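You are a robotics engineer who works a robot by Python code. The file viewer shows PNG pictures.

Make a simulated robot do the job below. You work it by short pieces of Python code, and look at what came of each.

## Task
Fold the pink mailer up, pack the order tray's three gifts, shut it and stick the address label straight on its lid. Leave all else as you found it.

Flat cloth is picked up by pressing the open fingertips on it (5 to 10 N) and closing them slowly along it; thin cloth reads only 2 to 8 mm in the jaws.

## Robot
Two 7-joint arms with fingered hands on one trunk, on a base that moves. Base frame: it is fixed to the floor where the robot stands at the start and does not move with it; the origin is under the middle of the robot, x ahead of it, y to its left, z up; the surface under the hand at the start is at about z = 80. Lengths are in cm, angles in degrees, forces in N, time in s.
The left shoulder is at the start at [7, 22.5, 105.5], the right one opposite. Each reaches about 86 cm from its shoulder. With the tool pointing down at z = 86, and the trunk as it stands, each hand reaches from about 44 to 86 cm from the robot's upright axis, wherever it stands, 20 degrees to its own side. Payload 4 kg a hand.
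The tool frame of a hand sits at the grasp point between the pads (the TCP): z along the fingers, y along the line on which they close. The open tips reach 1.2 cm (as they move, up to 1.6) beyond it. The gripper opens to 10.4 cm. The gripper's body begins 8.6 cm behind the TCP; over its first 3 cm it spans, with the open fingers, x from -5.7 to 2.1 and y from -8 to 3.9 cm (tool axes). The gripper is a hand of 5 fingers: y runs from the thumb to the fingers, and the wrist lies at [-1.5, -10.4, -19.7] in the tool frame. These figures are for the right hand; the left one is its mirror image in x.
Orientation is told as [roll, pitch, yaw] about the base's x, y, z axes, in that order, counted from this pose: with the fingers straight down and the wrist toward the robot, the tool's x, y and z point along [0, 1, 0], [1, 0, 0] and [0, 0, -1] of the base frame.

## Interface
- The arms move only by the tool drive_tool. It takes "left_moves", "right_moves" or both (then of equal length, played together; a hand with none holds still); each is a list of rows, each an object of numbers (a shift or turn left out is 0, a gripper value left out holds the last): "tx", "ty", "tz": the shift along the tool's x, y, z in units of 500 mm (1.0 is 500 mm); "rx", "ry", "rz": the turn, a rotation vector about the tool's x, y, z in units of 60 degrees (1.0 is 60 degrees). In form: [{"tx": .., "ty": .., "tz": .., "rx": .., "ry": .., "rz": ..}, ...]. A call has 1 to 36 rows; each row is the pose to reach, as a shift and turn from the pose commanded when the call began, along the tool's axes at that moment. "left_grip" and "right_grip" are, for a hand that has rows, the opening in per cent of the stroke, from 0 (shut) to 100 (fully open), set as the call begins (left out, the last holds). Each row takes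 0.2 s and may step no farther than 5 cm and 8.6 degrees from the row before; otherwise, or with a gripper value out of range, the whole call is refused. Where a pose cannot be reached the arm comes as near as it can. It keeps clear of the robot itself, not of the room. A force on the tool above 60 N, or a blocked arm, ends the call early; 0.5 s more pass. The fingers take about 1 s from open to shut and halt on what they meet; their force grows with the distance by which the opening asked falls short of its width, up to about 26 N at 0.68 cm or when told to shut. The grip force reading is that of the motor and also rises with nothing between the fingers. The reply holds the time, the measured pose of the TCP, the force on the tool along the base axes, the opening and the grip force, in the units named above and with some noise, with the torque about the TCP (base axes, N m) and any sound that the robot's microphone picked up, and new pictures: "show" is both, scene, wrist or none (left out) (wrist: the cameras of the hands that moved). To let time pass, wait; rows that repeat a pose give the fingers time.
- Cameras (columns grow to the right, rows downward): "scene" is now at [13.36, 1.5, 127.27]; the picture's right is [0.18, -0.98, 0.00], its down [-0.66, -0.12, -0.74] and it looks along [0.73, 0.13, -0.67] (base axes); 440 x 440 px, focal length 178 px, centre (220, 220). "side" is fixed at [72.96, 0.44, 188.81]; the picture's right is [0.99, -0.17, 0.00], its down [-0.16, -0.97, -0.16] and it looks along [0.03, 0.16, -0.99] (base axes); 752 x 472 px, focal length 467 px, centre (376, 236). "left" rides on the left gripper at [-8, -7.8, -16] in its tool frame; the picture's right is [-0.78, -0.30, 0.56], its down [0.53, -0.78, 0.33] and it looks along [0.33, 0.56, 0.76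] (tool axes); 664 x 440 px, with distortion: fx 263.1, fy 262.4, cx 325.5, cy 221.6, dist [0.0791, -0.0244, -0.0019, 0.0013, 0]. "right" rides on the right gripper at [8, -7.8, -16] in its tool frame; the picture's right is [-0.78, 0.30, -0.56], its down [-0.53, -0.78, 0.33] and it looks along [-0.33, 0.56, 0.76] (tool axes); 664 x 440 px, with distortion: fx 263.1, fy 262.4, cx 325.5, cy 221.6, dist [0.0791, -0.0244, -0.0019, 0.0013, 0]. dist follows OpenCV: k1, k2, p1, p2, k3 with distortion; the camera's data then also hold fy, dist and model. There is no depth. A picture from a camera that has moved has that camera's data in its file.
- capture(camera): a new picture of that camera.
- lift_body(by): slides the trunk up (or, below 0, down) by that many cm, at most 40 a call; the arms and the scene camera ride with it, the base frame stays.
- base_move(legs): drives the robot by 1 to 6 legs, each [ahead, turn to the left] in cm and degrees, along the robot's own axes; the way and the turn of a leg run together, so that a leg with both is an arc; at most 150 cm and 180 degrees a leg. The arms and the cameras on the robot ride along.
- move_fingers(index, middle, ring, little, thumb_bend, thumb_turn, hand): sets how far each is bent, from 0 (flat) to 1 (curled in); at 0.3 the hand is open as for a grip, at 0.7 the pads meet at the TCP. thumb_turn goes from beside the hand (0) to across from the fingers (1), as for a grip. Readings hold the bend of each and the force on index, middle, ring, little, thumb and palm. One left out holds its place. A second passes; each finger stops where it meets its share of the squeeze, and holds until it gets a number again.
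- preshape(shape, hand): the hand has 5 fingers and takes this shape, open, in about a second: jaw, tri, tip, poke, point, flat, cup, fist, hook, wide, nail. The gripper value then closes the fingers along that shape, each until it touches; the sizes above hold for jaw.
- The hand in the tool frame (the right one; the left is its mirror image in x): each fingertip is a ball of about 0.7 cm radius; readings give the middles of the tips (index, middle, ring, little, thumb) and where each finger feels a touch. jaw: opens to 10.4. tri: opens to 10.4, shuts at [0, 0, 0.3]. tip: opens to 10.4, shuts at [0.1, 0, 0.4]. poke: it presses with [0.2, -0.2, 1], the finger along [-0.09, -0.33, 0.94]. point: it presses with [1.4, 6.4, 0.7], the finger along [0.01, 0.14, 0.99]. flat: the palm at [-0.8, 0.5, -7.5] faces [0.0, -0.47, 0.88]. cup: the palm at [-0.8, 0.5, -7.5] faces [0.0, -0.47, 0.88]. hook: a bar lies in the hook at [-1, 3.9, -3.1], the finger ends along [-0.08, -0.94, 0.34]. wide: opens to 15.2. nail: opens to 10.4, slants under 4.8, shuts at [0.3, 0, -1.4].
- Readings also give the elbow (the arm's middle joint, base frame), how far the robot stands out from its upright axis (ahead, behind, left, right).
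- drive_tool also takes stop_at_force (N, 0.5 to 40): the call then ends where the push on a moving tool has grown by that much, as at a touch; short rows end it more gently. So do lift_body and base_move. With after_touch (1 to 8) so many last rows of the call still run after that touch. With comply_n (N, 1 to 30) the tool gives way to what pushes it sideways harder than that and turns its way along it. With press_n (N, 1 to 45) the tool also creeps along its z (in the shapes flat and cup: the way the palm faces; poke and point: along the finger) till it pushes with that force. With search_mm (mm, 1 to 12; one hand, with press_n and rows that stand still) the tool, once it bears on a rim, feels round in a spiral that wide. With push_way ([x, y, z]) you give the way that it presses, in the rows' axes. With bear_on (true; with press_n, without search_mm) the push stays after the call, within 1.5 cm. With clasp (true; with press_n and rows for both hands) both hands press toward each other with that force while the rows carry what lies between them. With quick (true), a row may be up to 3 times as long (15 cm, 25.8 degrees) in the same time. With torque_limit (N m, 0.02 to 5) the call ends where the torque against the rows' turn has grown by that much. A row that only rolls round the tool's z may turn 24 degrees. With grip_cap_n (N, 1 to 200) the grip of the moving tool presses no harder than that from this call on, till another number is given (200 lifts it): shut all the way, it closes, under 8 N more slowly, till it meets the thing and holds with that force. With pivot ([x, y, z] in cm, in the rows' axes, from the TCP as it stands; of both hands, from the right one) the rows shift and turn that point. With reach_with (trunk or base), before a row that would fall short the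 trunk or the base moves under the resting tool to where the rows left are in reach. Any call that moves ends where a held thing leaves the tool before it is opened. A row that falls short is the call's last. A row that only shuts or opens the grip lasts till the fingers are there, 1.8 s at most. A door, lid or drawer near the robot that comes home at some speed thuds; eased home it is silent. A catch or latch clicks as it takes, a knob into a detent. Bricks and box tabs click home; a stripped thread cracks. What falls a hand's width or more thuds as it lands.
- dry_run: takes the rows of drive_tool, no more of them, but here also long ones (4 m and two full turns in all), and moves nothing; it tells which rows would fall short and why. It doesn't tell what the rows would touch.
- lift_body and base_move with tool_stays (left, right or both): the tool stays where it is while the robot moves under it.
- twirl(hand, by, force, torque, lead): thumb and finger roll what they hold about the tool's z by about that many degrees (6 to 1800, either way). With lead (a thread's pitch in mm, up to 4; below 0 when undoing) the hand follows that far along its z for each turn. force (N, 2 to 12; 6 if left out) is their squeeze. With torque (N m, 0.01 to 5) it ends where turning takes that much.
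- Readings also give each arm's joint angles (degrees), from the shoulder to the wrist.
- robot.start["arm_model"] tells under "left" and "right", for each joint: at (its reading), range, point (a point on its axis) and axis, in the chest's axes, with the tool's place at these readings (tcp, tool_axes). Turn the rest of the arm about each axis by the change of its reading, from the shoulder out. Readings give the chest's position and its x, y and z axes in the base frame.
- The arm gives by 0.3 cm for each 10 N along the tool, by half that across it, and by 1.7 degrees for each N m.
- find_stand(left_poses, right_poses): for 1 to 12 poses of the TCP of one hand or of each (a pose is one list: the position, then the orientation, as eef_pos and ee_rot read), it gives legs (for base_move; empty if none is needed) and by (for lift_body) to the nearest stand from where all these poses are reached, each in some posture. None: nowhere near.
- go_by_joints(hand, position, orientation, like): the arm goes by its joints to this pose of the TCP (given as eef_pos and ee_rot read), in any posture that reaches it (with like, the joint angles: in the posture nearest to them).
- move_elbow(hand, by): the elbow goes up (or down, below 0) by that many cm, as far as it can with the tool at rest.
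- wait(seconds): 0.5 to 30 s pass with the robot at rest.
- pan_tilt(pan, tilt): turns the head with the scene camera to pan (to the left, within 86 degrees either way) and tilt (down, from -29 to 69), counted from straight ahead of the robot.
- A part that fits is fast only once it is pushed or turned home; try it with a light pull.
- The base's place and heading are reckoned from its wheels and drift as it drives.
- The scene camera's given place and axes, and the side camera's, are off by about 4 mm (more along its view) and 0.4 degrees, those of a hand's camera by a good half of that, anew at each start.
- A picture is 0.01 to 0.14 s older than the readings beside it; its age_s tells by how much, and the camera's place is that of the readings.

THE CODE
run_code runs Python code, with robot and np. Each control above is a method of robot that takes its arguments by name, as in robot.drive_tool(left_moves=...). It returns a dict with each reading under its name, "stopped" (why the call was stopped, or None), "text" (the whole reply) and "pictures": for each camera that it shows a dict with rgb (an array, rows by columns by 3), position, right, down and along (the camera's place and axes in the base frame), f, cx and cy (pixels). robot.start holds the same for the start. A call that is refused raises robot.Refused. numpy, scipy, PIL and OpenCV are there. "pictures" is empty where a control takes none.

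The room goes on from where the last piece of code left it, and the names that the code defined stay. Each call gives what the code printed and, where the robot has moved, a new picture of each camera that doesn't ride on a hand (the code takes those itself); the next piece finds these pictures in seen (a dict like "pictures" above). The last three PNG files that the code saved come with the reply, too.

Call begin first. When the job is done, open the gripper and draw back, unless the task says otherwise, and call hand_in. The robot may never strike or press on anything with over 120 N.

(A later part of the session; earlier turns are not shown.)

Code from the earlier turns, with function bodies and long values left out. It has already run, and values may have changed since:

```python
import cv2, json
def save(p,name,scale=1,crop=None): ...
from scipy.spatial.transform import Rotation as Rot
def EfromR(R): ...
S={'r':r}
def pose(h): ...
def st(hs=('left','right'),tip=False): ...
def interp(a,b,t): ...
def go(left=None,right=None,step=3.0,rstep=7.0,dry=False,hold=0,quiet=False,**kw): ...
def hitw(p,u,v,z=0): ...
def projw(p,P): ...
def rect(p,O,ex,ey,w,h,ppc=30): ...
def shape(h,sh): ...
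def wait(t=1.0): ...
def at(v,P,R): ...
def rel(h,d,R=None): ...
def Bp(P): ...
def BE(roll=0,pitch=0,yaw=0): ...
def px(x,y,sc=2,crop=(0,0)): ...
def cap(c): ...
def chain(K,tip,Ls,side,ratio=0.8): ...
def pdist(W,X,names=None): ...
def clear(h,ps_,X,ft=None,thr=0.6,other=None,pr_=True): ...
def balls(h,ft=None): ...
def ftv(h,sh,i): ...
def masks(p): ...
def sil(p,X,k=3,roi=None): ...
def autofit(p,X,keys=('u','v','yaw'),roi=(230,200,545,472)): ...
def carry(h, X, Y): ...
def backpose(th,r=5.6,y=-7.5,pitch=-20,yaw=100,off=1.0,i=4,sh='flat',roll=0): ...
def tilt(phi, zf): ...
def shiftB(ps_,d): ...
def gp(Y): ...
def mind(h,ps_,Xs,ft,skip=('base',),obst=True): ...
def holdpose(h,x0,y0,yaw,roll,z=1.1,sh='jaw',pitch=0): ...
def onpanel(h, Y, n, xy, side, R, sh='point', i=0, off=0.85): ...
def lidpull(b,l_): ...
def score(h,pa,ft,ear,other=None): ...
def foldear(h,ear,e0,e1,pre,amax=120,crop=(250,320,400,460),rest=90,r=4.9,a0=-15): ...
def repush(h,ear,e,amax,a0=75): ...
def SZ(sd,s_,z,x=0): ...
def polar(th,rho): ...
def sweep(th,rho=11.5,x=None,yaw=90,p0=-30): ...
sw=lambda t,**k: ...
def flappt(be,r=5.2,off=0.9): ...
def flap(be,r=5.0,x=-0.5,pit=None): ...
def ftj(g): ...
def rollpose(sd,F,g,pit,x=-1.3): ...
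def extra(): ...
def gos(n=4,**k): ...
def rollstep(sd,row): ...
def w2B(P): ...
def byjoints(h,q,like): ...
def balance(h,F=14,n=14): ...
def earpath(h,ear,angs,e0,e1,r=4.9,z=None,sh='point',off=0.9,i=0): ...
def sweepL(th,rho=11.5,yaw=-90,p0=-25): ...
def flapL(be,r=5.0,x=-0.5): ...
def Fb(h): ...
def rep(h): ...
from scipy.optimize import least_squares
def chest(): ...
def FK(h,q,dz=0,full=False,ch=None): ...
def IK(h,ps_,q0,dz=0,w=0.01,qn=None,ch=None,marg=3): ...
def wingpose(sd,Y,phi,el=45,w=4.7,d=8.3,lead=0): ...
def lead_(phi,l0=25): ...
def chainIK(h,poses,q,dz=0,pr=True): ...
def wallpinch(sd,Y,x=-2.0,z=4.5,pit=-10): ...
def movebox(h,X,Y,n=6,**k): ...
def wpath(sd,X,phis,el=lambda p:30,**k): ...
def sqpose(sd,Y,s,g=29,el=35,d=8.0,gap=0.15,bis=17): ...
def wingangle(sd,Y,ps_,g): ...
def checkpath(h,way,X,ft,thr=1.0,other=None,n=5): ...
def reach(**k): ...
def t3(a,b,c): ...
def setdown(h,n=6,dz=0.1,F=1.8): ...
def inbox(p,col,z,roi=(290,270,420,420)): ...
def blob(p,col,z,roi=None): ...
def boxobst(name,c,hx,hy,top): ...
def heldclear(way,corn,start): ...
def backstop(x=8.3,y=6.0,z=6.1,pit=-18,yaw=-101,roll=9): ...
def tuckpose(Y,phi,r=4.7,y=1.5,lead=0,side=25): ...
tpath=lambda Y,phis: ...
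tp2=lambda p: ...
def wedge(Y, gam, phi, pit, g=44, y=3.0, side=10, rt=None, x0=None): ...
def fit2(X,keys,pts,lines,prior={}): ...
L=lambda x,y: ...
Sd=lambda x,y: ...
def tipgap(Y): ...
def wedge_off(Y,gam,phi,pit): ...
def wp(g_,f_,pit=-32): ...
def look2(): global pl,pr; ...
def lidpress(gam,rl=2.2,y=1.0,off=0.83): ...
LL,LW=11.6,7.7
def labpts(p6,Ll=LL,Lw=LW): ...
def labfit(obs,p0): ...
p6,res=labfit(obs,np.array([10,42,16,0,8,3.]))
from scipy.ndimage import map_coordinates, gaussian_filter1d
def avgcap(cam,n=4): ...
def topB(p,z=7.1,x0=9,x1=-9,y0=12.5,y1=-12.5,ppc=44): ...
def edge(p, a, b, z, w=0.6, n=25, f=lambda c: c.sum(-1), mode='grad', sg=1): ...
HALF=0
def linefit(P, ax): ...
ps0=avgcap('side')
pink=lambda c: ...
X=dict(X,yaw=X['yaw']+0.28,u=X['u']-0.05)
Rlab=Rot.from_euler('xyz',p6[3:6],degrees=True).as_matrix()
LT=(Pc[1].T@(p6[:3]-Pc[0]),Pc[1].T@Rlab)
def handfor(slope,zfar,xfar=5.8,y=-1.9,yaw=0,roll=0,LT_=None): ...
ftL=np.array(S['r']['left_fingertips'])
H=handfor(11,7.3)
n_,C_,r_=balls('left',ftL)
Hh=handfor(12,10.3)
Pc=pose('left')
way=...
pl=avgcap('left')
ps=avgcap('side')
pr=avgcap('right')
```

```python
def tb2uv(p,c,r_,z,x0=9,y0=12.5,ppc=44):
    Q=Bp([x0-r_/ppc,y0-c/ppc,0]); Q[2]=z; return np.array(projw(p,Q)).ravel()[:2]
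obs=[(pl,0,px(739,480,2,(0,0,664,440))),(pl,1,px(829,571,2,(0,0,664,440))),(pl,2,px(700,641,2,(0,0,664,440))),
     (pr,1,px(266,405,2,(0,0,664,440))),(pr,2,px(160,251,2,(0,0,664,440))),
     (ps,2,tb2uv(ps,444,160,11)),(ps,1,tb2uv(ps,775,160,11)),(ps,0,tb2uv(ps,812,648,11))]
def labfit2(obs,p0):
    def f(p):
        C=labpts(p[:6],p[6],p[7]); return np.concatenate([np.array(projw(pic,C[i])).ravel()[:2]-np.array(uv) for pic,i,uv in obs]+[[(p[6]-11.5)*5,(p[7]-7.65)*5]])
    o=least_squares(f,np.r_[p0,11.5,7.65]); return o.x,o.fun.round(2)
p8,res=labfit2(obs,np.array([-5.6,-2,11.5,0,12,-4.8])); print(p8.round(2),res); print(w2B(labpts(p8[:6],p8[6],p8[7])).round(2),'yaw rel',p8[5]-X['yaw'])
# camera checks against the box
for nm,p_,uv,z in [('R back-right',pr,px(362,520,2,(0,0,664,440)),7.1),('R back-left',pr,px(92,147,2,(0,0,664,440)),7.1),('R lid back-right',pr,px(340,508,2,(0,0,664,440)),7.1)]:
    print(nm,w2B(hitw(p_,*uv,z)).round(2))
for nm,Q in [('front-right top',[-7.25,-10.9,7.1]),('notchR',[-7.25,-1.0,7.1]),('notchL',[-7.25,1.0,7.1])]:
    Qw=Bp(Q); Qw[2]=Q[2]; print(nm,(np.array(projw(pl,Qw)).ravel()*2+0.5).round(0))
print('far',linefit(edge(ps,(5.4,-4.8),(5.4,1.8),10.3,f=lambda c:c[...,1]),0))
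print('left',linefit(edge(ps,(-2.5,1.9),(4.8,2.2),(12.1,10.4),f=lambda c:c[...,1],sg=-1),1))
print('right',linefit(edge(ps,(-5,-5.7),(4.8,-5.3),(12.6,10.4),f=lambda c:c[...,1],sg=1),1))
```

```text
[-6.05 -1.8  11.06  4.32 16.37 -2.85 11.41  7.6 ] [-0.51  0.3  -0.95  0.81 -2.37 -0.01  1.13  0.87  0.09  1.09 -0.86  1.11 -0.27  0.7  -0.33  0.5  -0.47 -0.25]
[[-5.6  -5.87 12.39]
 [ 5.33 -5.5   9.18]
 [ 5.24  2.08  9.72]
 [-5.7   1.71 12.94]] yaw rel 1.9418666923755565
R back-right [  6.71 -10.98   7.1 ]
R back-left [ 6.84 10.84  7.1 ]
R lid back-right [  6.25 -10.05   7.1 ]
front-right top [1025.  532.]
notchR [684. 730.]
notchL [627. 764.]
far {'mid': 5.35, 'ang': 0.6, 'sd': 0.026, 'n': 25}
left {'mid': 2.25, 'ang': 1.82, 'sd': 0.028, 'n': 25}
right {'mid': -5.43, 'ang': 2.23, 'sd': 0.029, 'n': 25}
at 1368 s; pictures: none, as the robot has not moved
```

```python
LL,LW=11.45,7.62
def setLT(p6):
    global LT
    Pc=pose('left'); Rlab=Rot.from_euler('xyz',p6[3:6],degrees=True).as_matrix(); LT=(Pc[1].T@(p6[:3]-Pc[0]),Pc[1].T@Rlab)
setLT(p8[:6])
shape('right','poke'); wait(1.5)
print(S['r']['right_fingertips'])
ftR=np.array(S['r']['right_fingertips']); Rr=BE(0,-10,70)
def pokeat(x,y,z,R=None): 
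    Q=Bp([x,y,0]); Q[2]=z; return at(ftR[0],Q,Rr if R is None else R)
Hh=handfor(14,8.6,xfar=5.65)
wr=[pokeat(8,-12,16),pokeat(6,-6,14)]
checkpath('right',wr+[pokeat(4.8,-1.9,8.2)],X,ftR,thr=1.5,other=(handfor(14,7.3,xfar=5.65),ftL))
if reach(right=wr+[pokeat(4.8,-1.9,8.2)]) and reach(left=[Hh]):
    r=go(right=wr,step=2,rstep=6,hold=2)
    r=go(left=[Hh],step=0.5,rstep=1.5,hold=3)
wait(1); st('left'); print(w2B(Hh[0]).round(2),w2B(pose('left')[0]).round(2),rel(Hh,pose('left')) if 0 else '')
pl=avgcap('left'); save(pl['rgb'],'lc',7,(300,215,450,345))
ps=avgcap('side'); save(topB(ps,z=9),'t',1)
pr=avgcap('right'); save(pr['rgb'],'r',2)
```

```text
[[0.31, 0.07, 0.26], [-0.89, -0.45, -4.7], [-2.49, -0.7, -5.6], [-3.75, -0.8, -6.16], [0.7, -0.33, -4.08]]
path right 
   2/0.8 lid:idx3+1.3
   2/1.0 back:idx3+1.2  lid:idx3+0.2,idx2+1.2
every row is in reach
right fingertips at the last pose, as now bent (base frame): [[67.8, -8.1, 88.2], [67.8, -9.9, 93.0], [68.7, -11.3, 93.9], [69.4, -12.3, 94.4], [66.8, -8.7, 92.5]]
every row is in reach
left fingertips at the last pose, as now bent (base frame): [[59.7, -5.1, 92.0], [60.4, -3.5, 92.0], [61.1, -1.9, 92.1], [60.7, 0.0, 92.1], [59.7, -4.3, 90.9]]
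  > right joints allow a turn about the tool's z of: [170.0, -160.0]
right p [-0.12 -6.75 14.3 ] e [ 0.4 -9.9 65.1] F [-0.1 -0.3  0.3] w 0.02 gf 0.1 ff [0.1, 0.0, 0.0, 0.1, 0.1, 0.1] q [86, 44, -85, 102, 97, -46, -12] elb [-23. -45.  31.]
  > left joints allow a turn about the tool's z of: [180.0, -120.0]
left p [-10.33  -1.28  11.63] e [  7.1 -79.6 -17.6] F [ 0.2 -0.3  0.3] w 0.1 gf 6.3 ff [2.2, 1.8, 0.0, 0.0, 3.9, 0.0] q [44, 26, -104, 118, -79, -93, 94] elb [-26.  34.  10.]
left p [-10.32  -1.29  11.64] e [  7.2 -79.4 -17.7] F [ 0.3 -0.2 -0.1] w 0.1 gf 6.0 ff [2.2, 1.8, 0.0, 0.0, 3.8, 0.0] q [44, 26, -104, 118, -79, -93, 94] elb [-26.  34.  10.]
[-4.39 -1.88 11.55] [-4.48 -1.75 11.64]
at 1376 s; pictures: scene, side, lc.png, t.png, r.png
```

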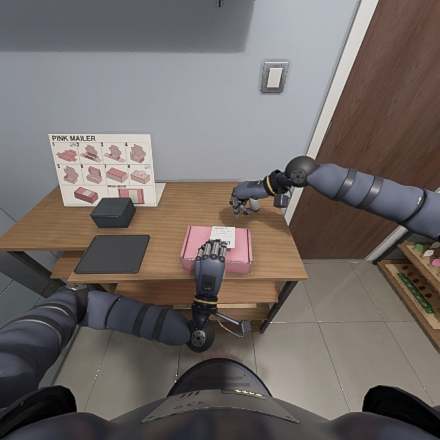

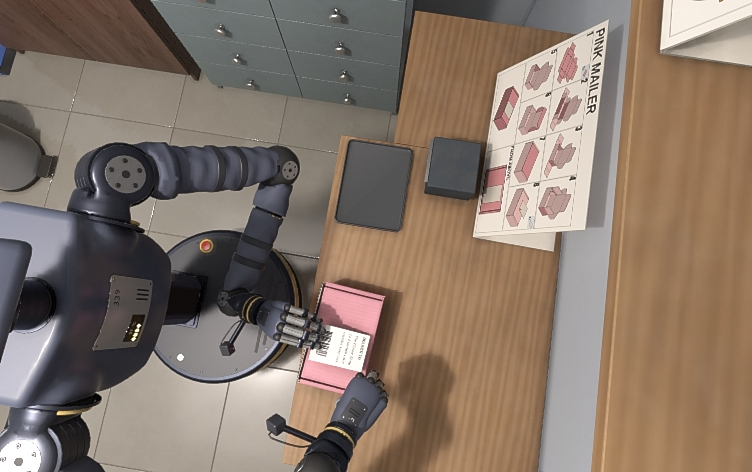

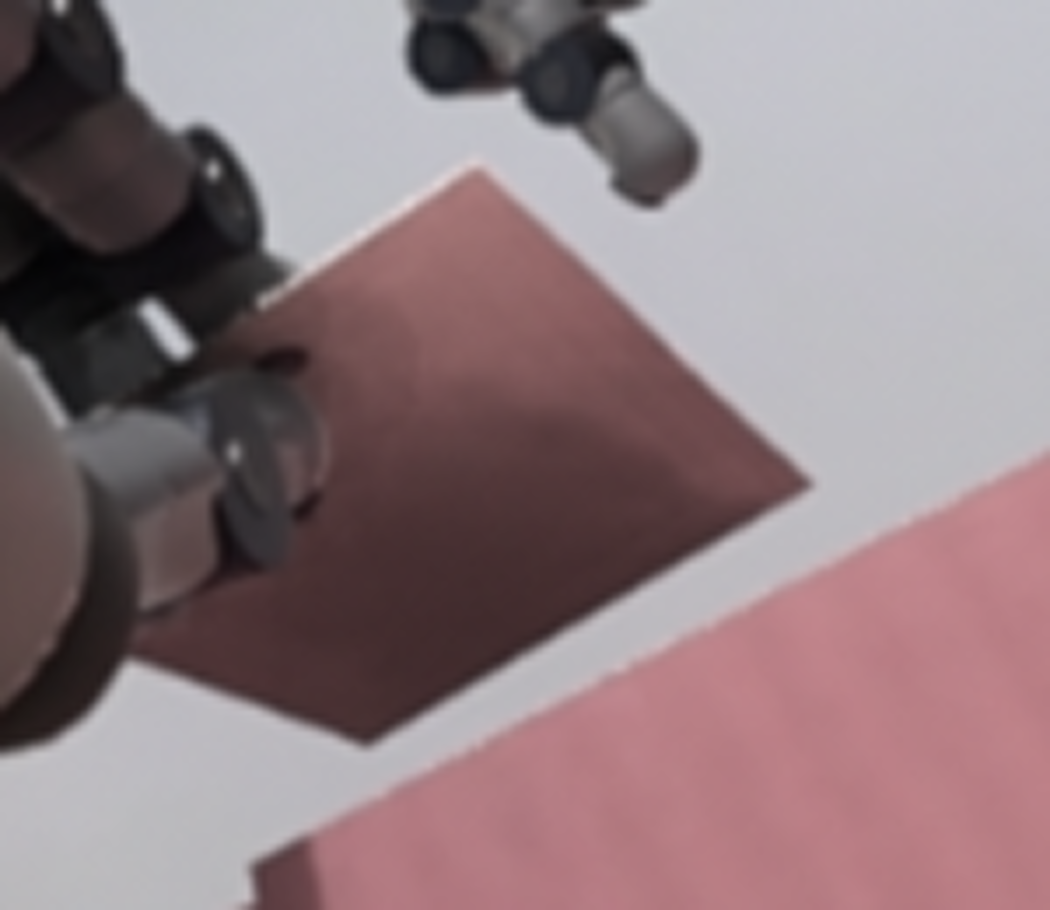

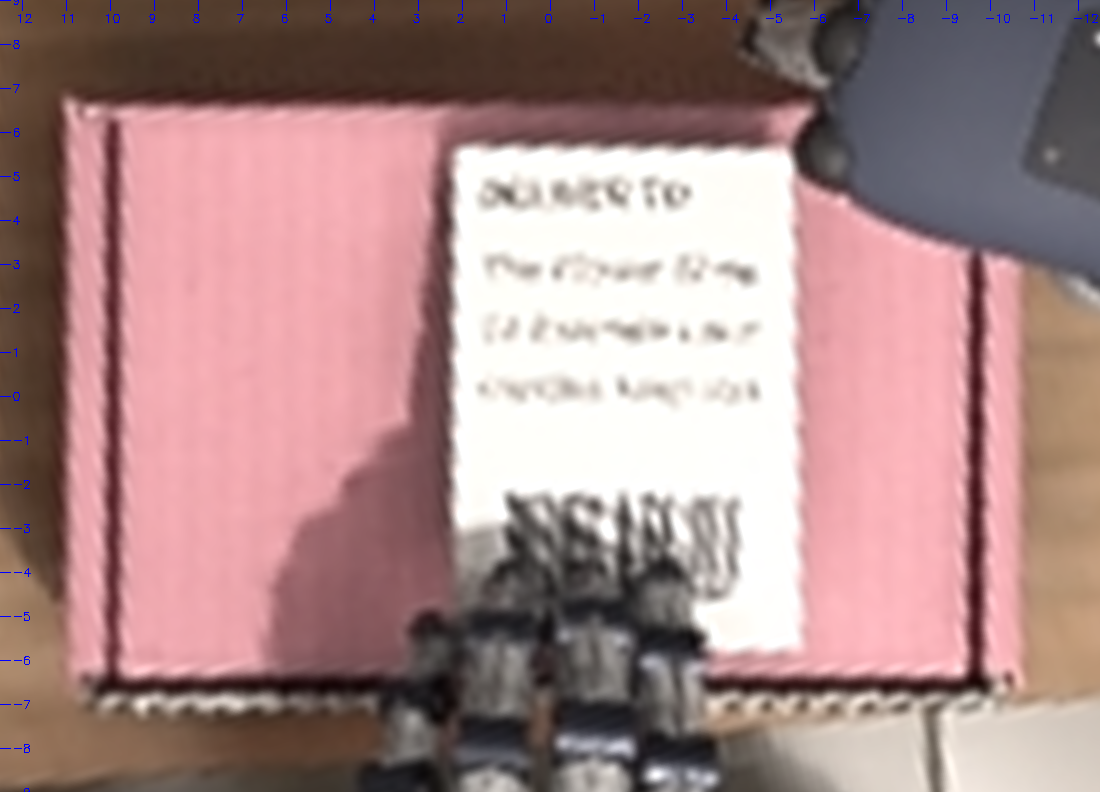

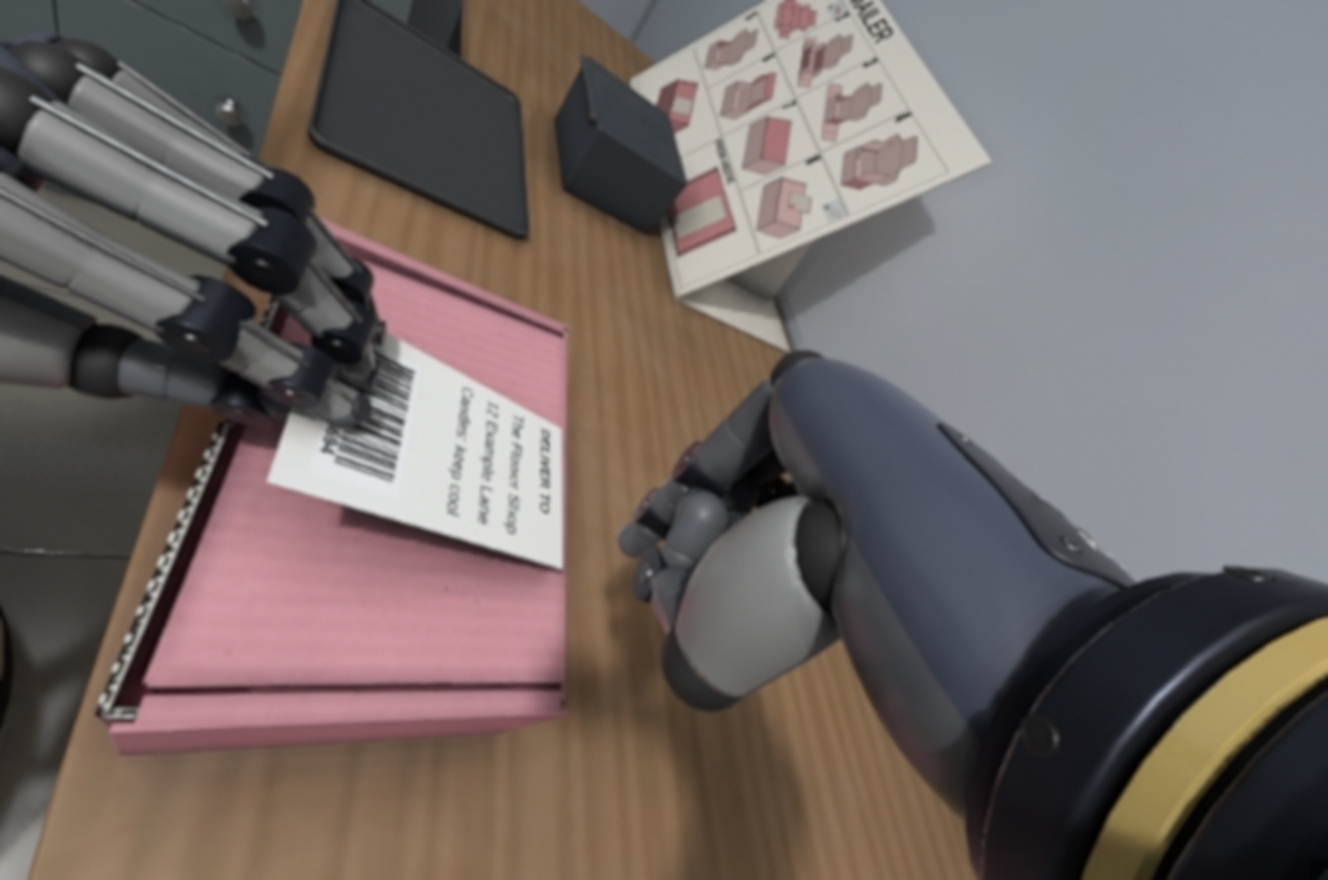

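```python
cl=(300,215)
obs=[(pl,0,px(480,167,7,cl)),(pl,1,px(815,484,7,cl)),(pl,2,px(368,746,7,cl)),
     (pr,0,px(267,482)),(pr,1,px(562,569)),(pr,2,px(561,429)),
     (ps,2,tb2uv(ps,452,147,9)),(ps,1,tb2uv(ps,795,147,9)),(ps,0,tb2uv(ps,804,650,9))]
p8,res=labfit2(obs,np.array([-5.6,-2,10,0,14,-4.8])); print(p8.round(2),res); C=w2B(labpts(p8[:6],p8[6],p8[7])); print(C.round(2),'yaw rel',p8[5]-X['yaw'])
def labedges(ps,zf,zn,xf=5.65,yc=-1.8):
    zz=lambda x: zf+(zn-zf)*(xf-x)/11.1
    G=lambda c:c[...,1]
    print(' far',linefit(edge(ps,(xf,yc-3.2),(xf,yc+3.2),zf,f=G),0))
    print(' left',linefit(edge(ps,(-2.3,yc+3.85),(5,yc+3.85),(zz(-2.3),zz(5)),f=G,sg=-1),1))
    print(' right',linefit(edge(ps,(-5,yc-3.85),(4.3,yc-3.85),(zz(-5),zz(4.3)),f=G,sg=1),1))
labedges(ps,C[1:3,2].mean(),C[[0,3],2].mean())
print('back',linefit(edge(ps,(6.7,3),(6.7,9.5),7.1,f=pink),0),'gapL',linefit(edge(ps,(-5.5,9.9),(5.5,9.9),7.1,mode='val',sg=-1),1))
for nm,uv,z in [('back-right',px(566,709),7.1),('back-left',px(568,328),7.1),('lid front-right',px(150,685),6.85),('lid back-right',px(560,684),7.1)]:
    print(nm,w2B(hitw(pr,*uv,z)).round(2))
```

```text
[-5.64 -1.59  9.83 -2.4  14.8  -6.05 11.45  7.66] [-0.5  -0.13  0.17 -0.11 -0.39  0.2  -0.17  0.53 -0.16 -0.29  0.03  0.14  0.44  0.79  0.23 -0.07  0.7  -0.25 -0.25  0.05]
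[[-5.37 -5.36 11.44]
 [ 5.7  -5.61  8.52]
 [ 5.79  2.05  8.21]
 [-5.28  2.29 11.13]] yaw rel -1.2551589736450692
 far {'mid': 5.65, 'ang': -0.33, 'sd': 0.026, 'n': 25}
 left {'mid': 2.23, 'ang': -0.99, 'sd': 0.023, 'n': 25}
 right {'mid': -5.49, 'ang': -0.98, 'sd': 0.027, 'n': 24}
back {'mid': 6.61, 'ang': 0.09, 'sd': 0.021, 'n': 25} gapL {'mid': 9.99, 'ang': 0.06, 'sd': 0.009, 'n': 25}
back-right [  6.74 -10.97   7.1 ]
back-left [ 6.86 10.78  7.1 ]
lid front-right [-6.39 -9.94  6.85]
lid back-right [  6.45 -10.04   7.1 ]
at 1376 s; pictures: none, as the robot has not moved
```

```python
p6=p8[:6].copy(); p6[5]=X['yaw']-1.1; setLT(p6)
Hh=handfor(13.5,7.85,xfar=5.62)
r=go(left=[Hh],step=0.2,rstep=0.7,hold=3,quiet=True)
wait(1); st('left')
def labnow():
    Pc=pose('left'); C=Pc[0]+Pc[1]@LT[0]; R=Pc[1]@LT[1]; return np.r_[C,Rot.from_matrix(R).as_euler('xyz',degrees=True)]
def labshow():
    global pl,ps,pr
    q=labnow(); C=w2B(labpts(q,LL,LW)); print('pred',q[3:5].round(1),round(q[5]-X['yaw'],2),C.round(2).tolist())
    pl=avgcap('left'); save(pl['rgb'],'lc',7,(300,215,450,345))
    ps=avgcap('side'); save(topB(ps,z=8),'t',1)
    pr=avgcap('right'); save(pr['rgb'],'r',4,(40,150,330,390))
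    labedges(ps,C[1:3,2].mean(),C[[0,3],2].mean())
    print([ (np.array(projw(pr,c)).ravel()-[40,150]).__mul__(4).__add__(1.5).round(0).tolist() for c in labpts(q,LL,LW)])
    print([ (np.array(projw(pl,c)).ravel()-[300,215]).__mul__(7).__add__(3).round(0).tolist() for c in labpts(q,LL,LW)])
labshow()
```

```text
left p [-10.42  -1.64  10.75] e [ 20.  -80.3 -30.2] F [ 0.1  0.3 -0.7] w 0.1 gf 6.0 ff [2.2, 1.7, 0.0, 0.0, 3.9, 0.0] q [44, 25, -105, 116, -81, -93, 94] elb [-26.  34.  10.]
pred [-0.5 13.2] -0.53 [[-5.41, -5.71, 10.41], [5.74, -5.81, 7.79], [5.8, 1.81, 7.73], [-5.35, 1.91, 10.35]]
 far {'mid': 5.61, 'ang': -0.18, 'sd': 0.025, 'n': 25}
 left {'mid': 1.92, 'ang': -0.53, 'sd': 0.019, 'n': 25}
 right {'mid': -5.82, 'ang': -0.33, 'sd': 0.03, 'n': 25}
[[354.0, 415.0], [950.0, 557.0], [954.0, 275.0], [481.0, 47.0]]
[[478.0, 185.0], [816.0, 498.0], [366.0, 762.0], [-136.0, 595.0]]
at 1379 s; pictures: scene, side, lc.png, t.png, r.png
```

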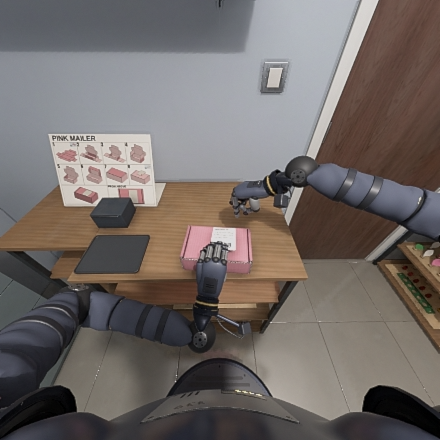

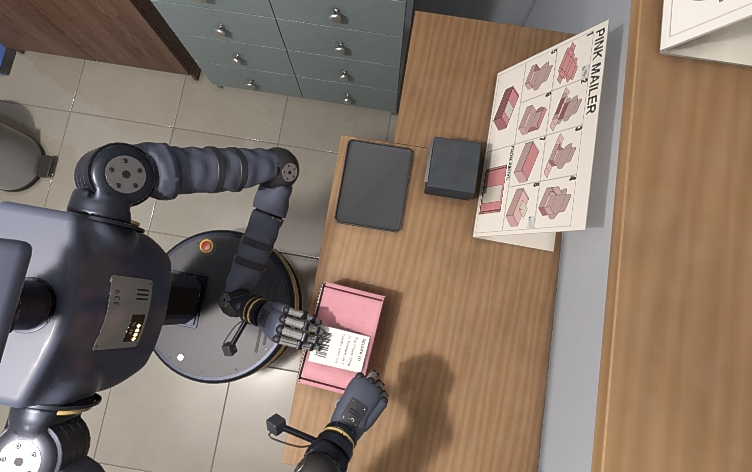

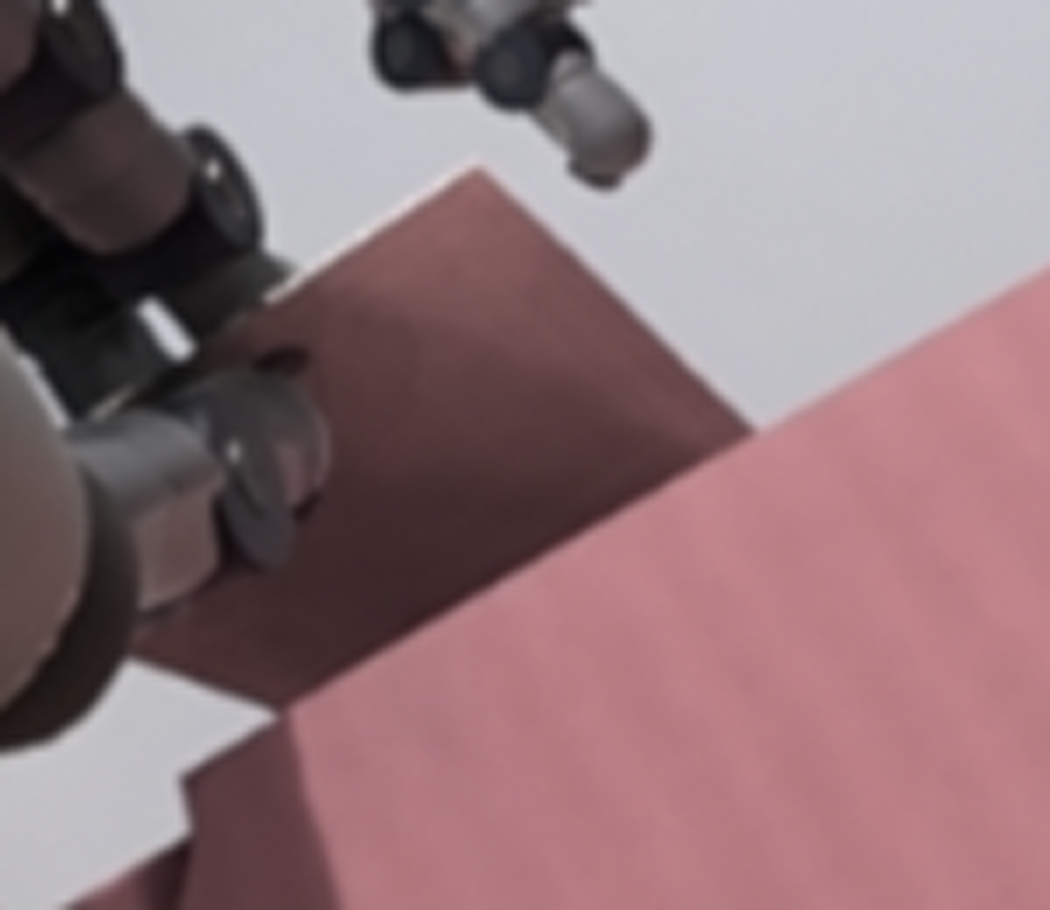

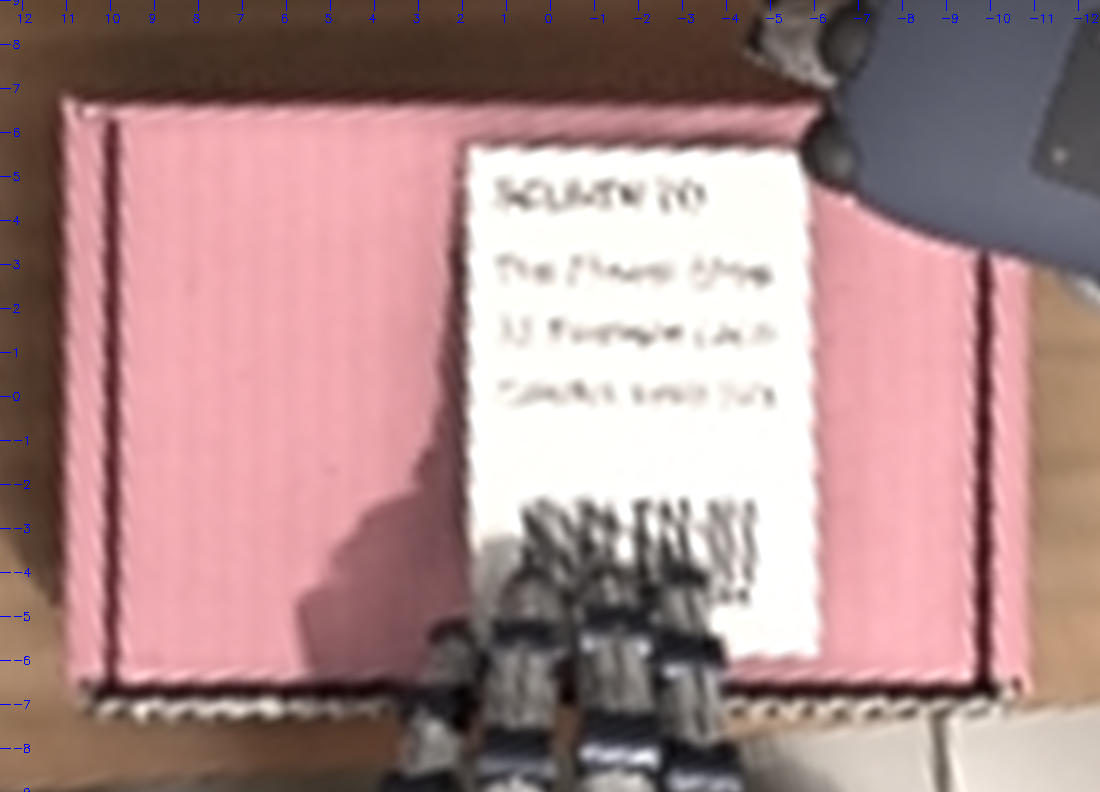

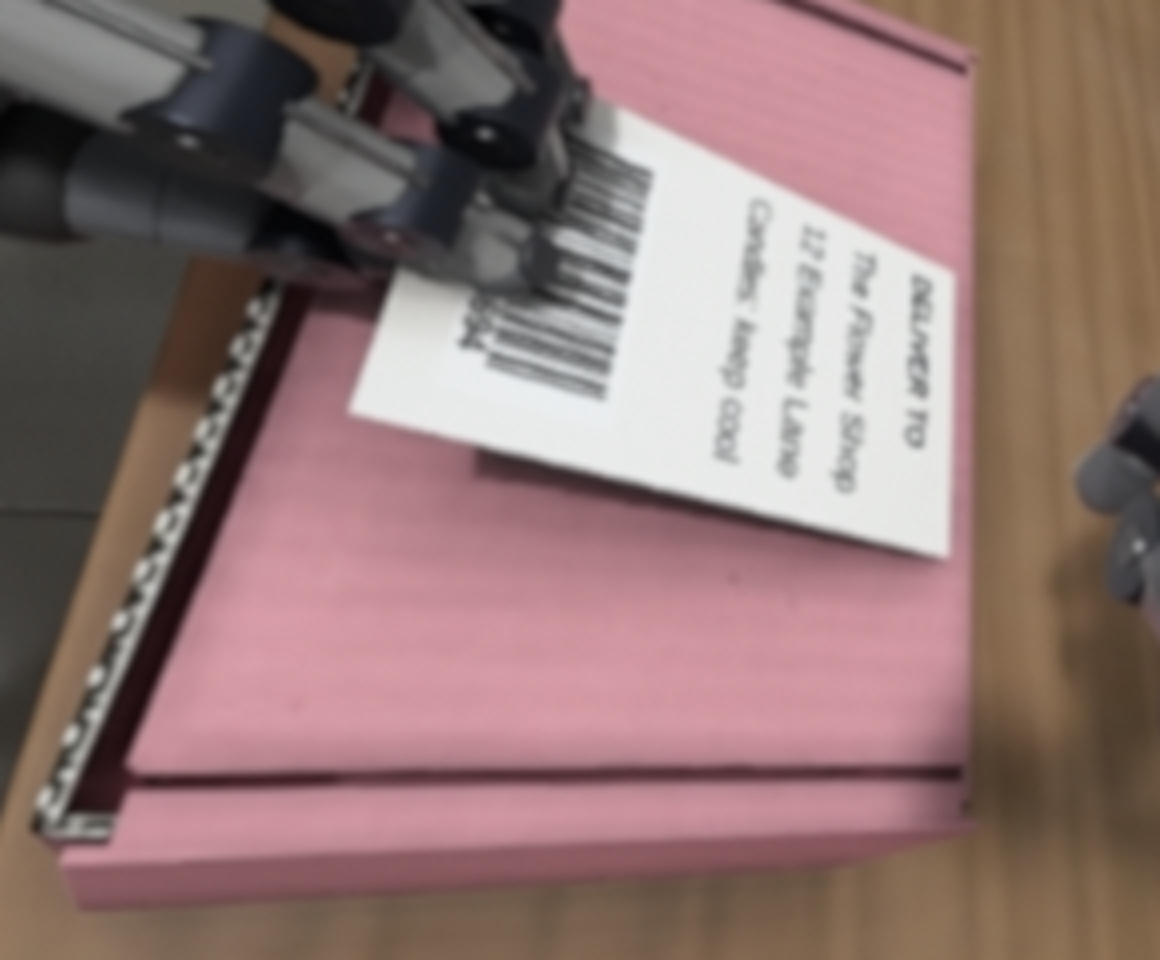

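```python
Hh=handfor(13.5,7.6,xfar=5.68,yaw=0.4,y=-1.87)
r=go(left=[Hh],step=0.15,rstep=0.5,hold=2,quiet=True)
Hh=handfor(13.5,7.15,xfar=5.68,yaw=0.4,y=-1.87)
r=go(left=[Hh],step=0.12,rstep=0.5,hold=3,quiet=True)
wait(1); st('left'); print(extra()); labshow()
```

```text
left p [-10.53  -1.56  10.11] e [ 21.  -79.6 -30.2] F [-0.3 -0.2  0.4] w 0.1 gf 6.0 ff [2.2, 1.8, 0.1, 0.0, 3.8, 0.0] q [43, 24, -105, 115, -81, -94, 93] elb [-26.  34.   9.]
[]
pred [-0.  13.8] 0.56 [[-5.46, -5.65, 9.75], [5.66, -5.54, 7.02], [5.58, 2.08, 7.02], [-5.54, 1.97, 9.75]]
 far {'mid': 5.46, 'ang': 0.62, 'sd': 0.025, 'n': 25}
 left {'mid': 2.02, 'ang': 0.45, 'sd': 0.027, 'n': 25}
 right {'mid': -5.74, 'ang': 0.88, 'sd': 0.037, 'n': 25}
[[345.0, 428.0], [931.0, 555.0], [934.0, 277.0], [464.0, 60.0]]
[[477.0, 194.0], [814.0, 503.0], [365.0, 767.0], [-136.0, 603.0]]
at 1383 s; pictures: scene, side, lc.png, t.png, r.png
```

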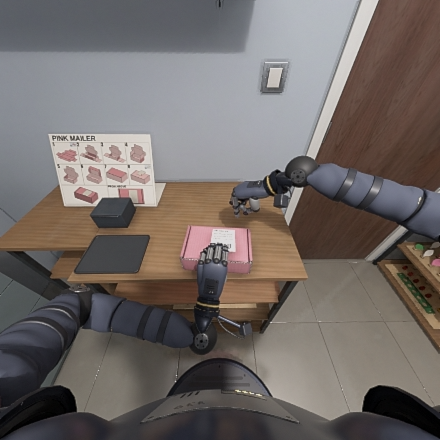

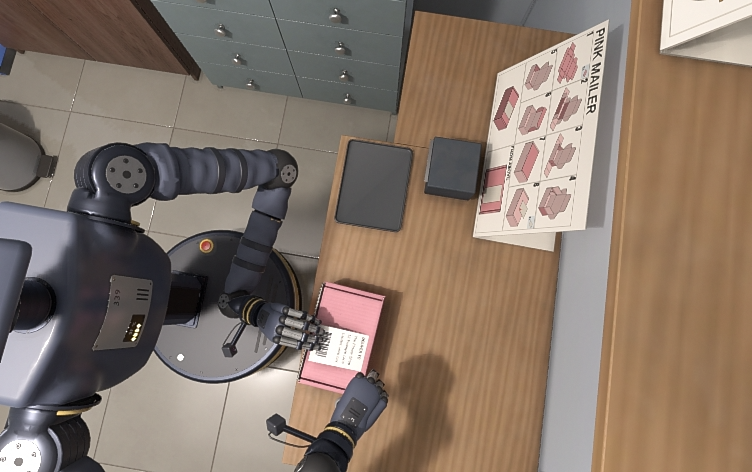

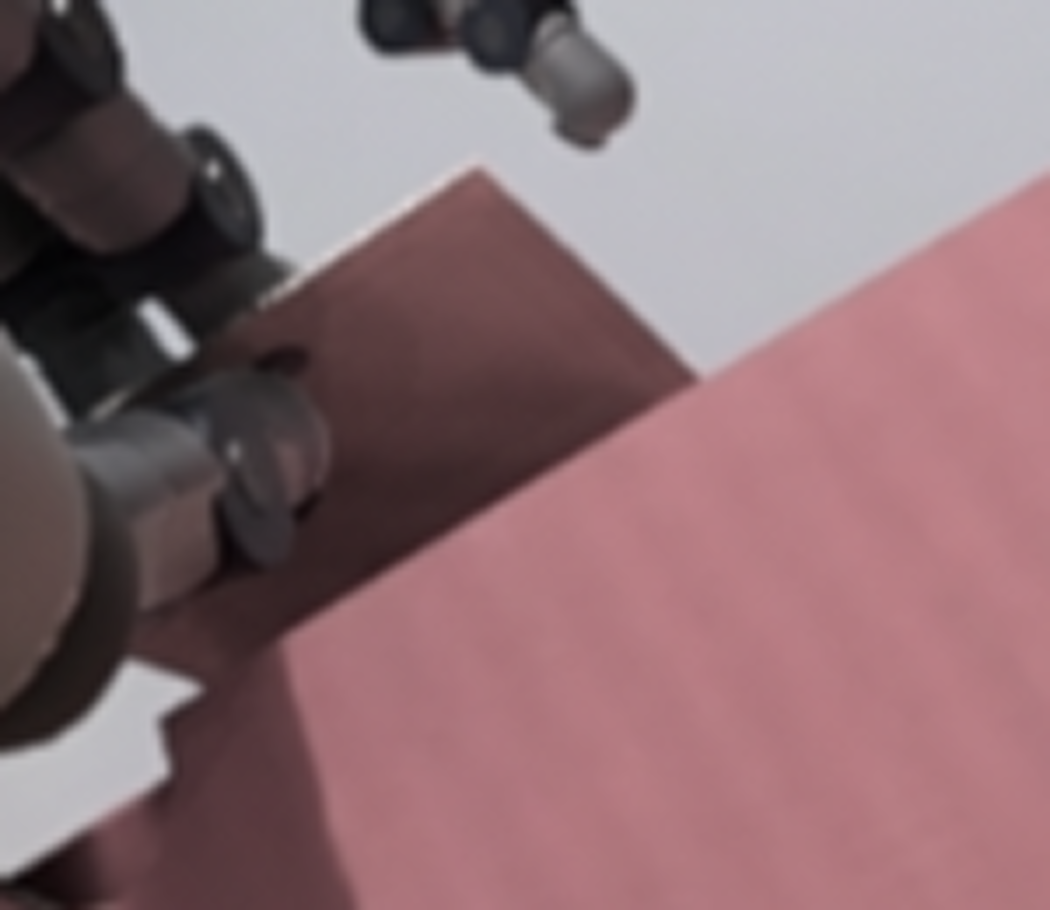

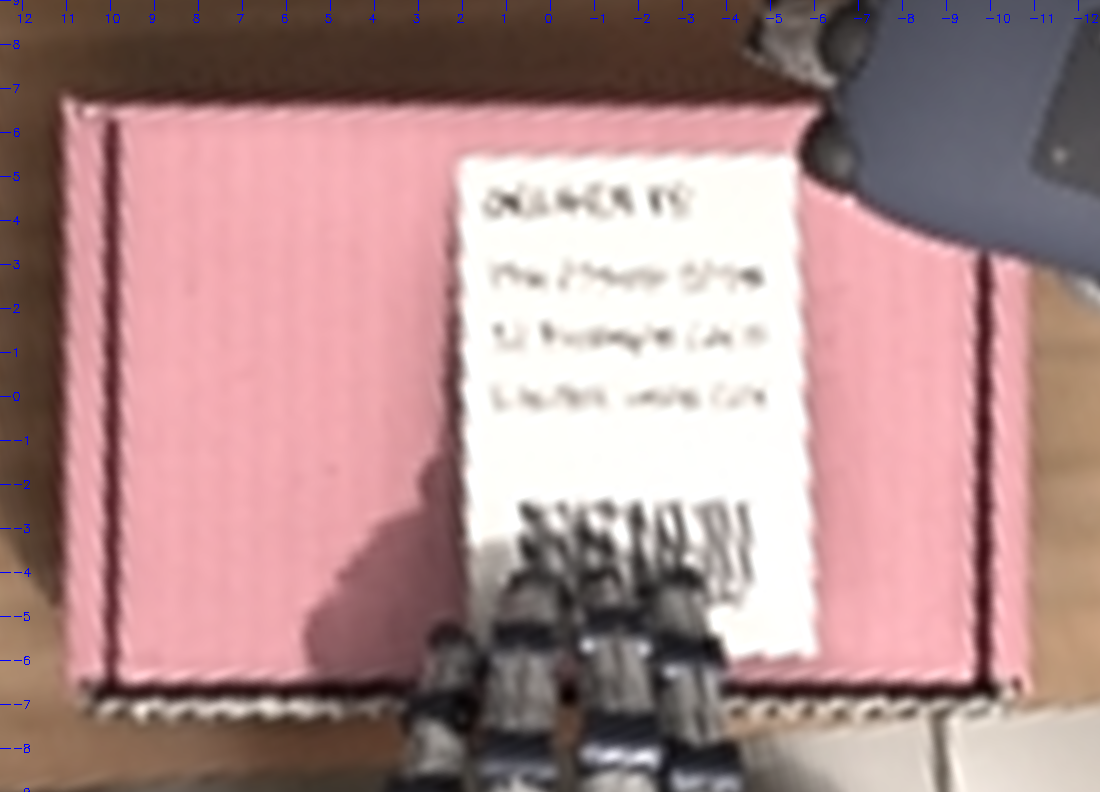

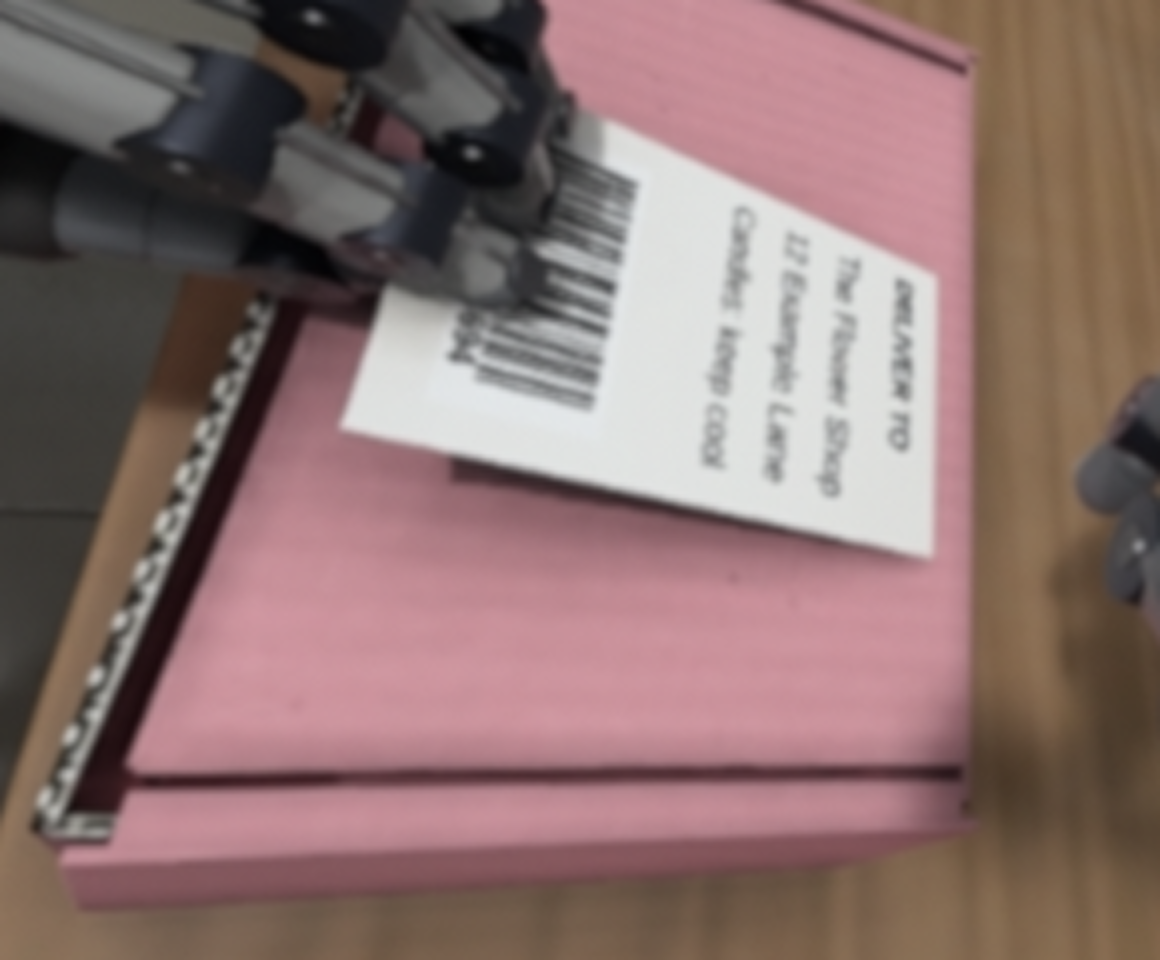

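```python
Hh=handfor(13.5,7.3,xfar=5.92,yaw=0.0,y=-1.87)
r=go(left=[Hh],step=0.15,rstep=0.5,hold=2,quiet=True)
Hh=handfor(13.5,7.0,xfar=5.92,yaw=0.0,y=-1.87)
r=go(left=[Hh],step=0.12,rstep=0.5,hold=3,quiet=True)
wait(1); st('left'); print(extra()); labshow()
```

```text
left p [-10.28  -1.76  10.16] e [ 22.6 -80.  -32.9] F [0.9 0.5 0. ] w 0.1 gf 5.9 ff [2.2, 1.6, 0.1, 0.1, 4.0, 0.0] q [43, 25, -105, 115, -81, -93, 94] elb [-26.  34.   9.]
[]
pred [ 0.1 13.3] -0.55 [[-5.27, -5.81, 9.79], [5.87, -5.92, 7.15], [5.95, 1.7, 7.16], [-5.19, 1.81, 9.8]]
 far {'mid': 5.71, 'ang': -0.48, 'sd': 0.029, 'n': 25}
 left {'mid': 1.84, 'ang': -0.56, 'sd': 0.026, 'n': 25}
 right {'mid': -5.87, 'ang': -0.22, 'sd': 0.035, 'n': 25}
[[358.0, 439.0], [941.0, 570.0], [949.0, 290.0], [484.0, 72.0]]
[[465.0, 180.0], [805.0, 490.0], [360.0, 752.0], [-140.0, 585.0]]
at 1386 s; pictures: scene, side, lc.png, t.png, r.png
```

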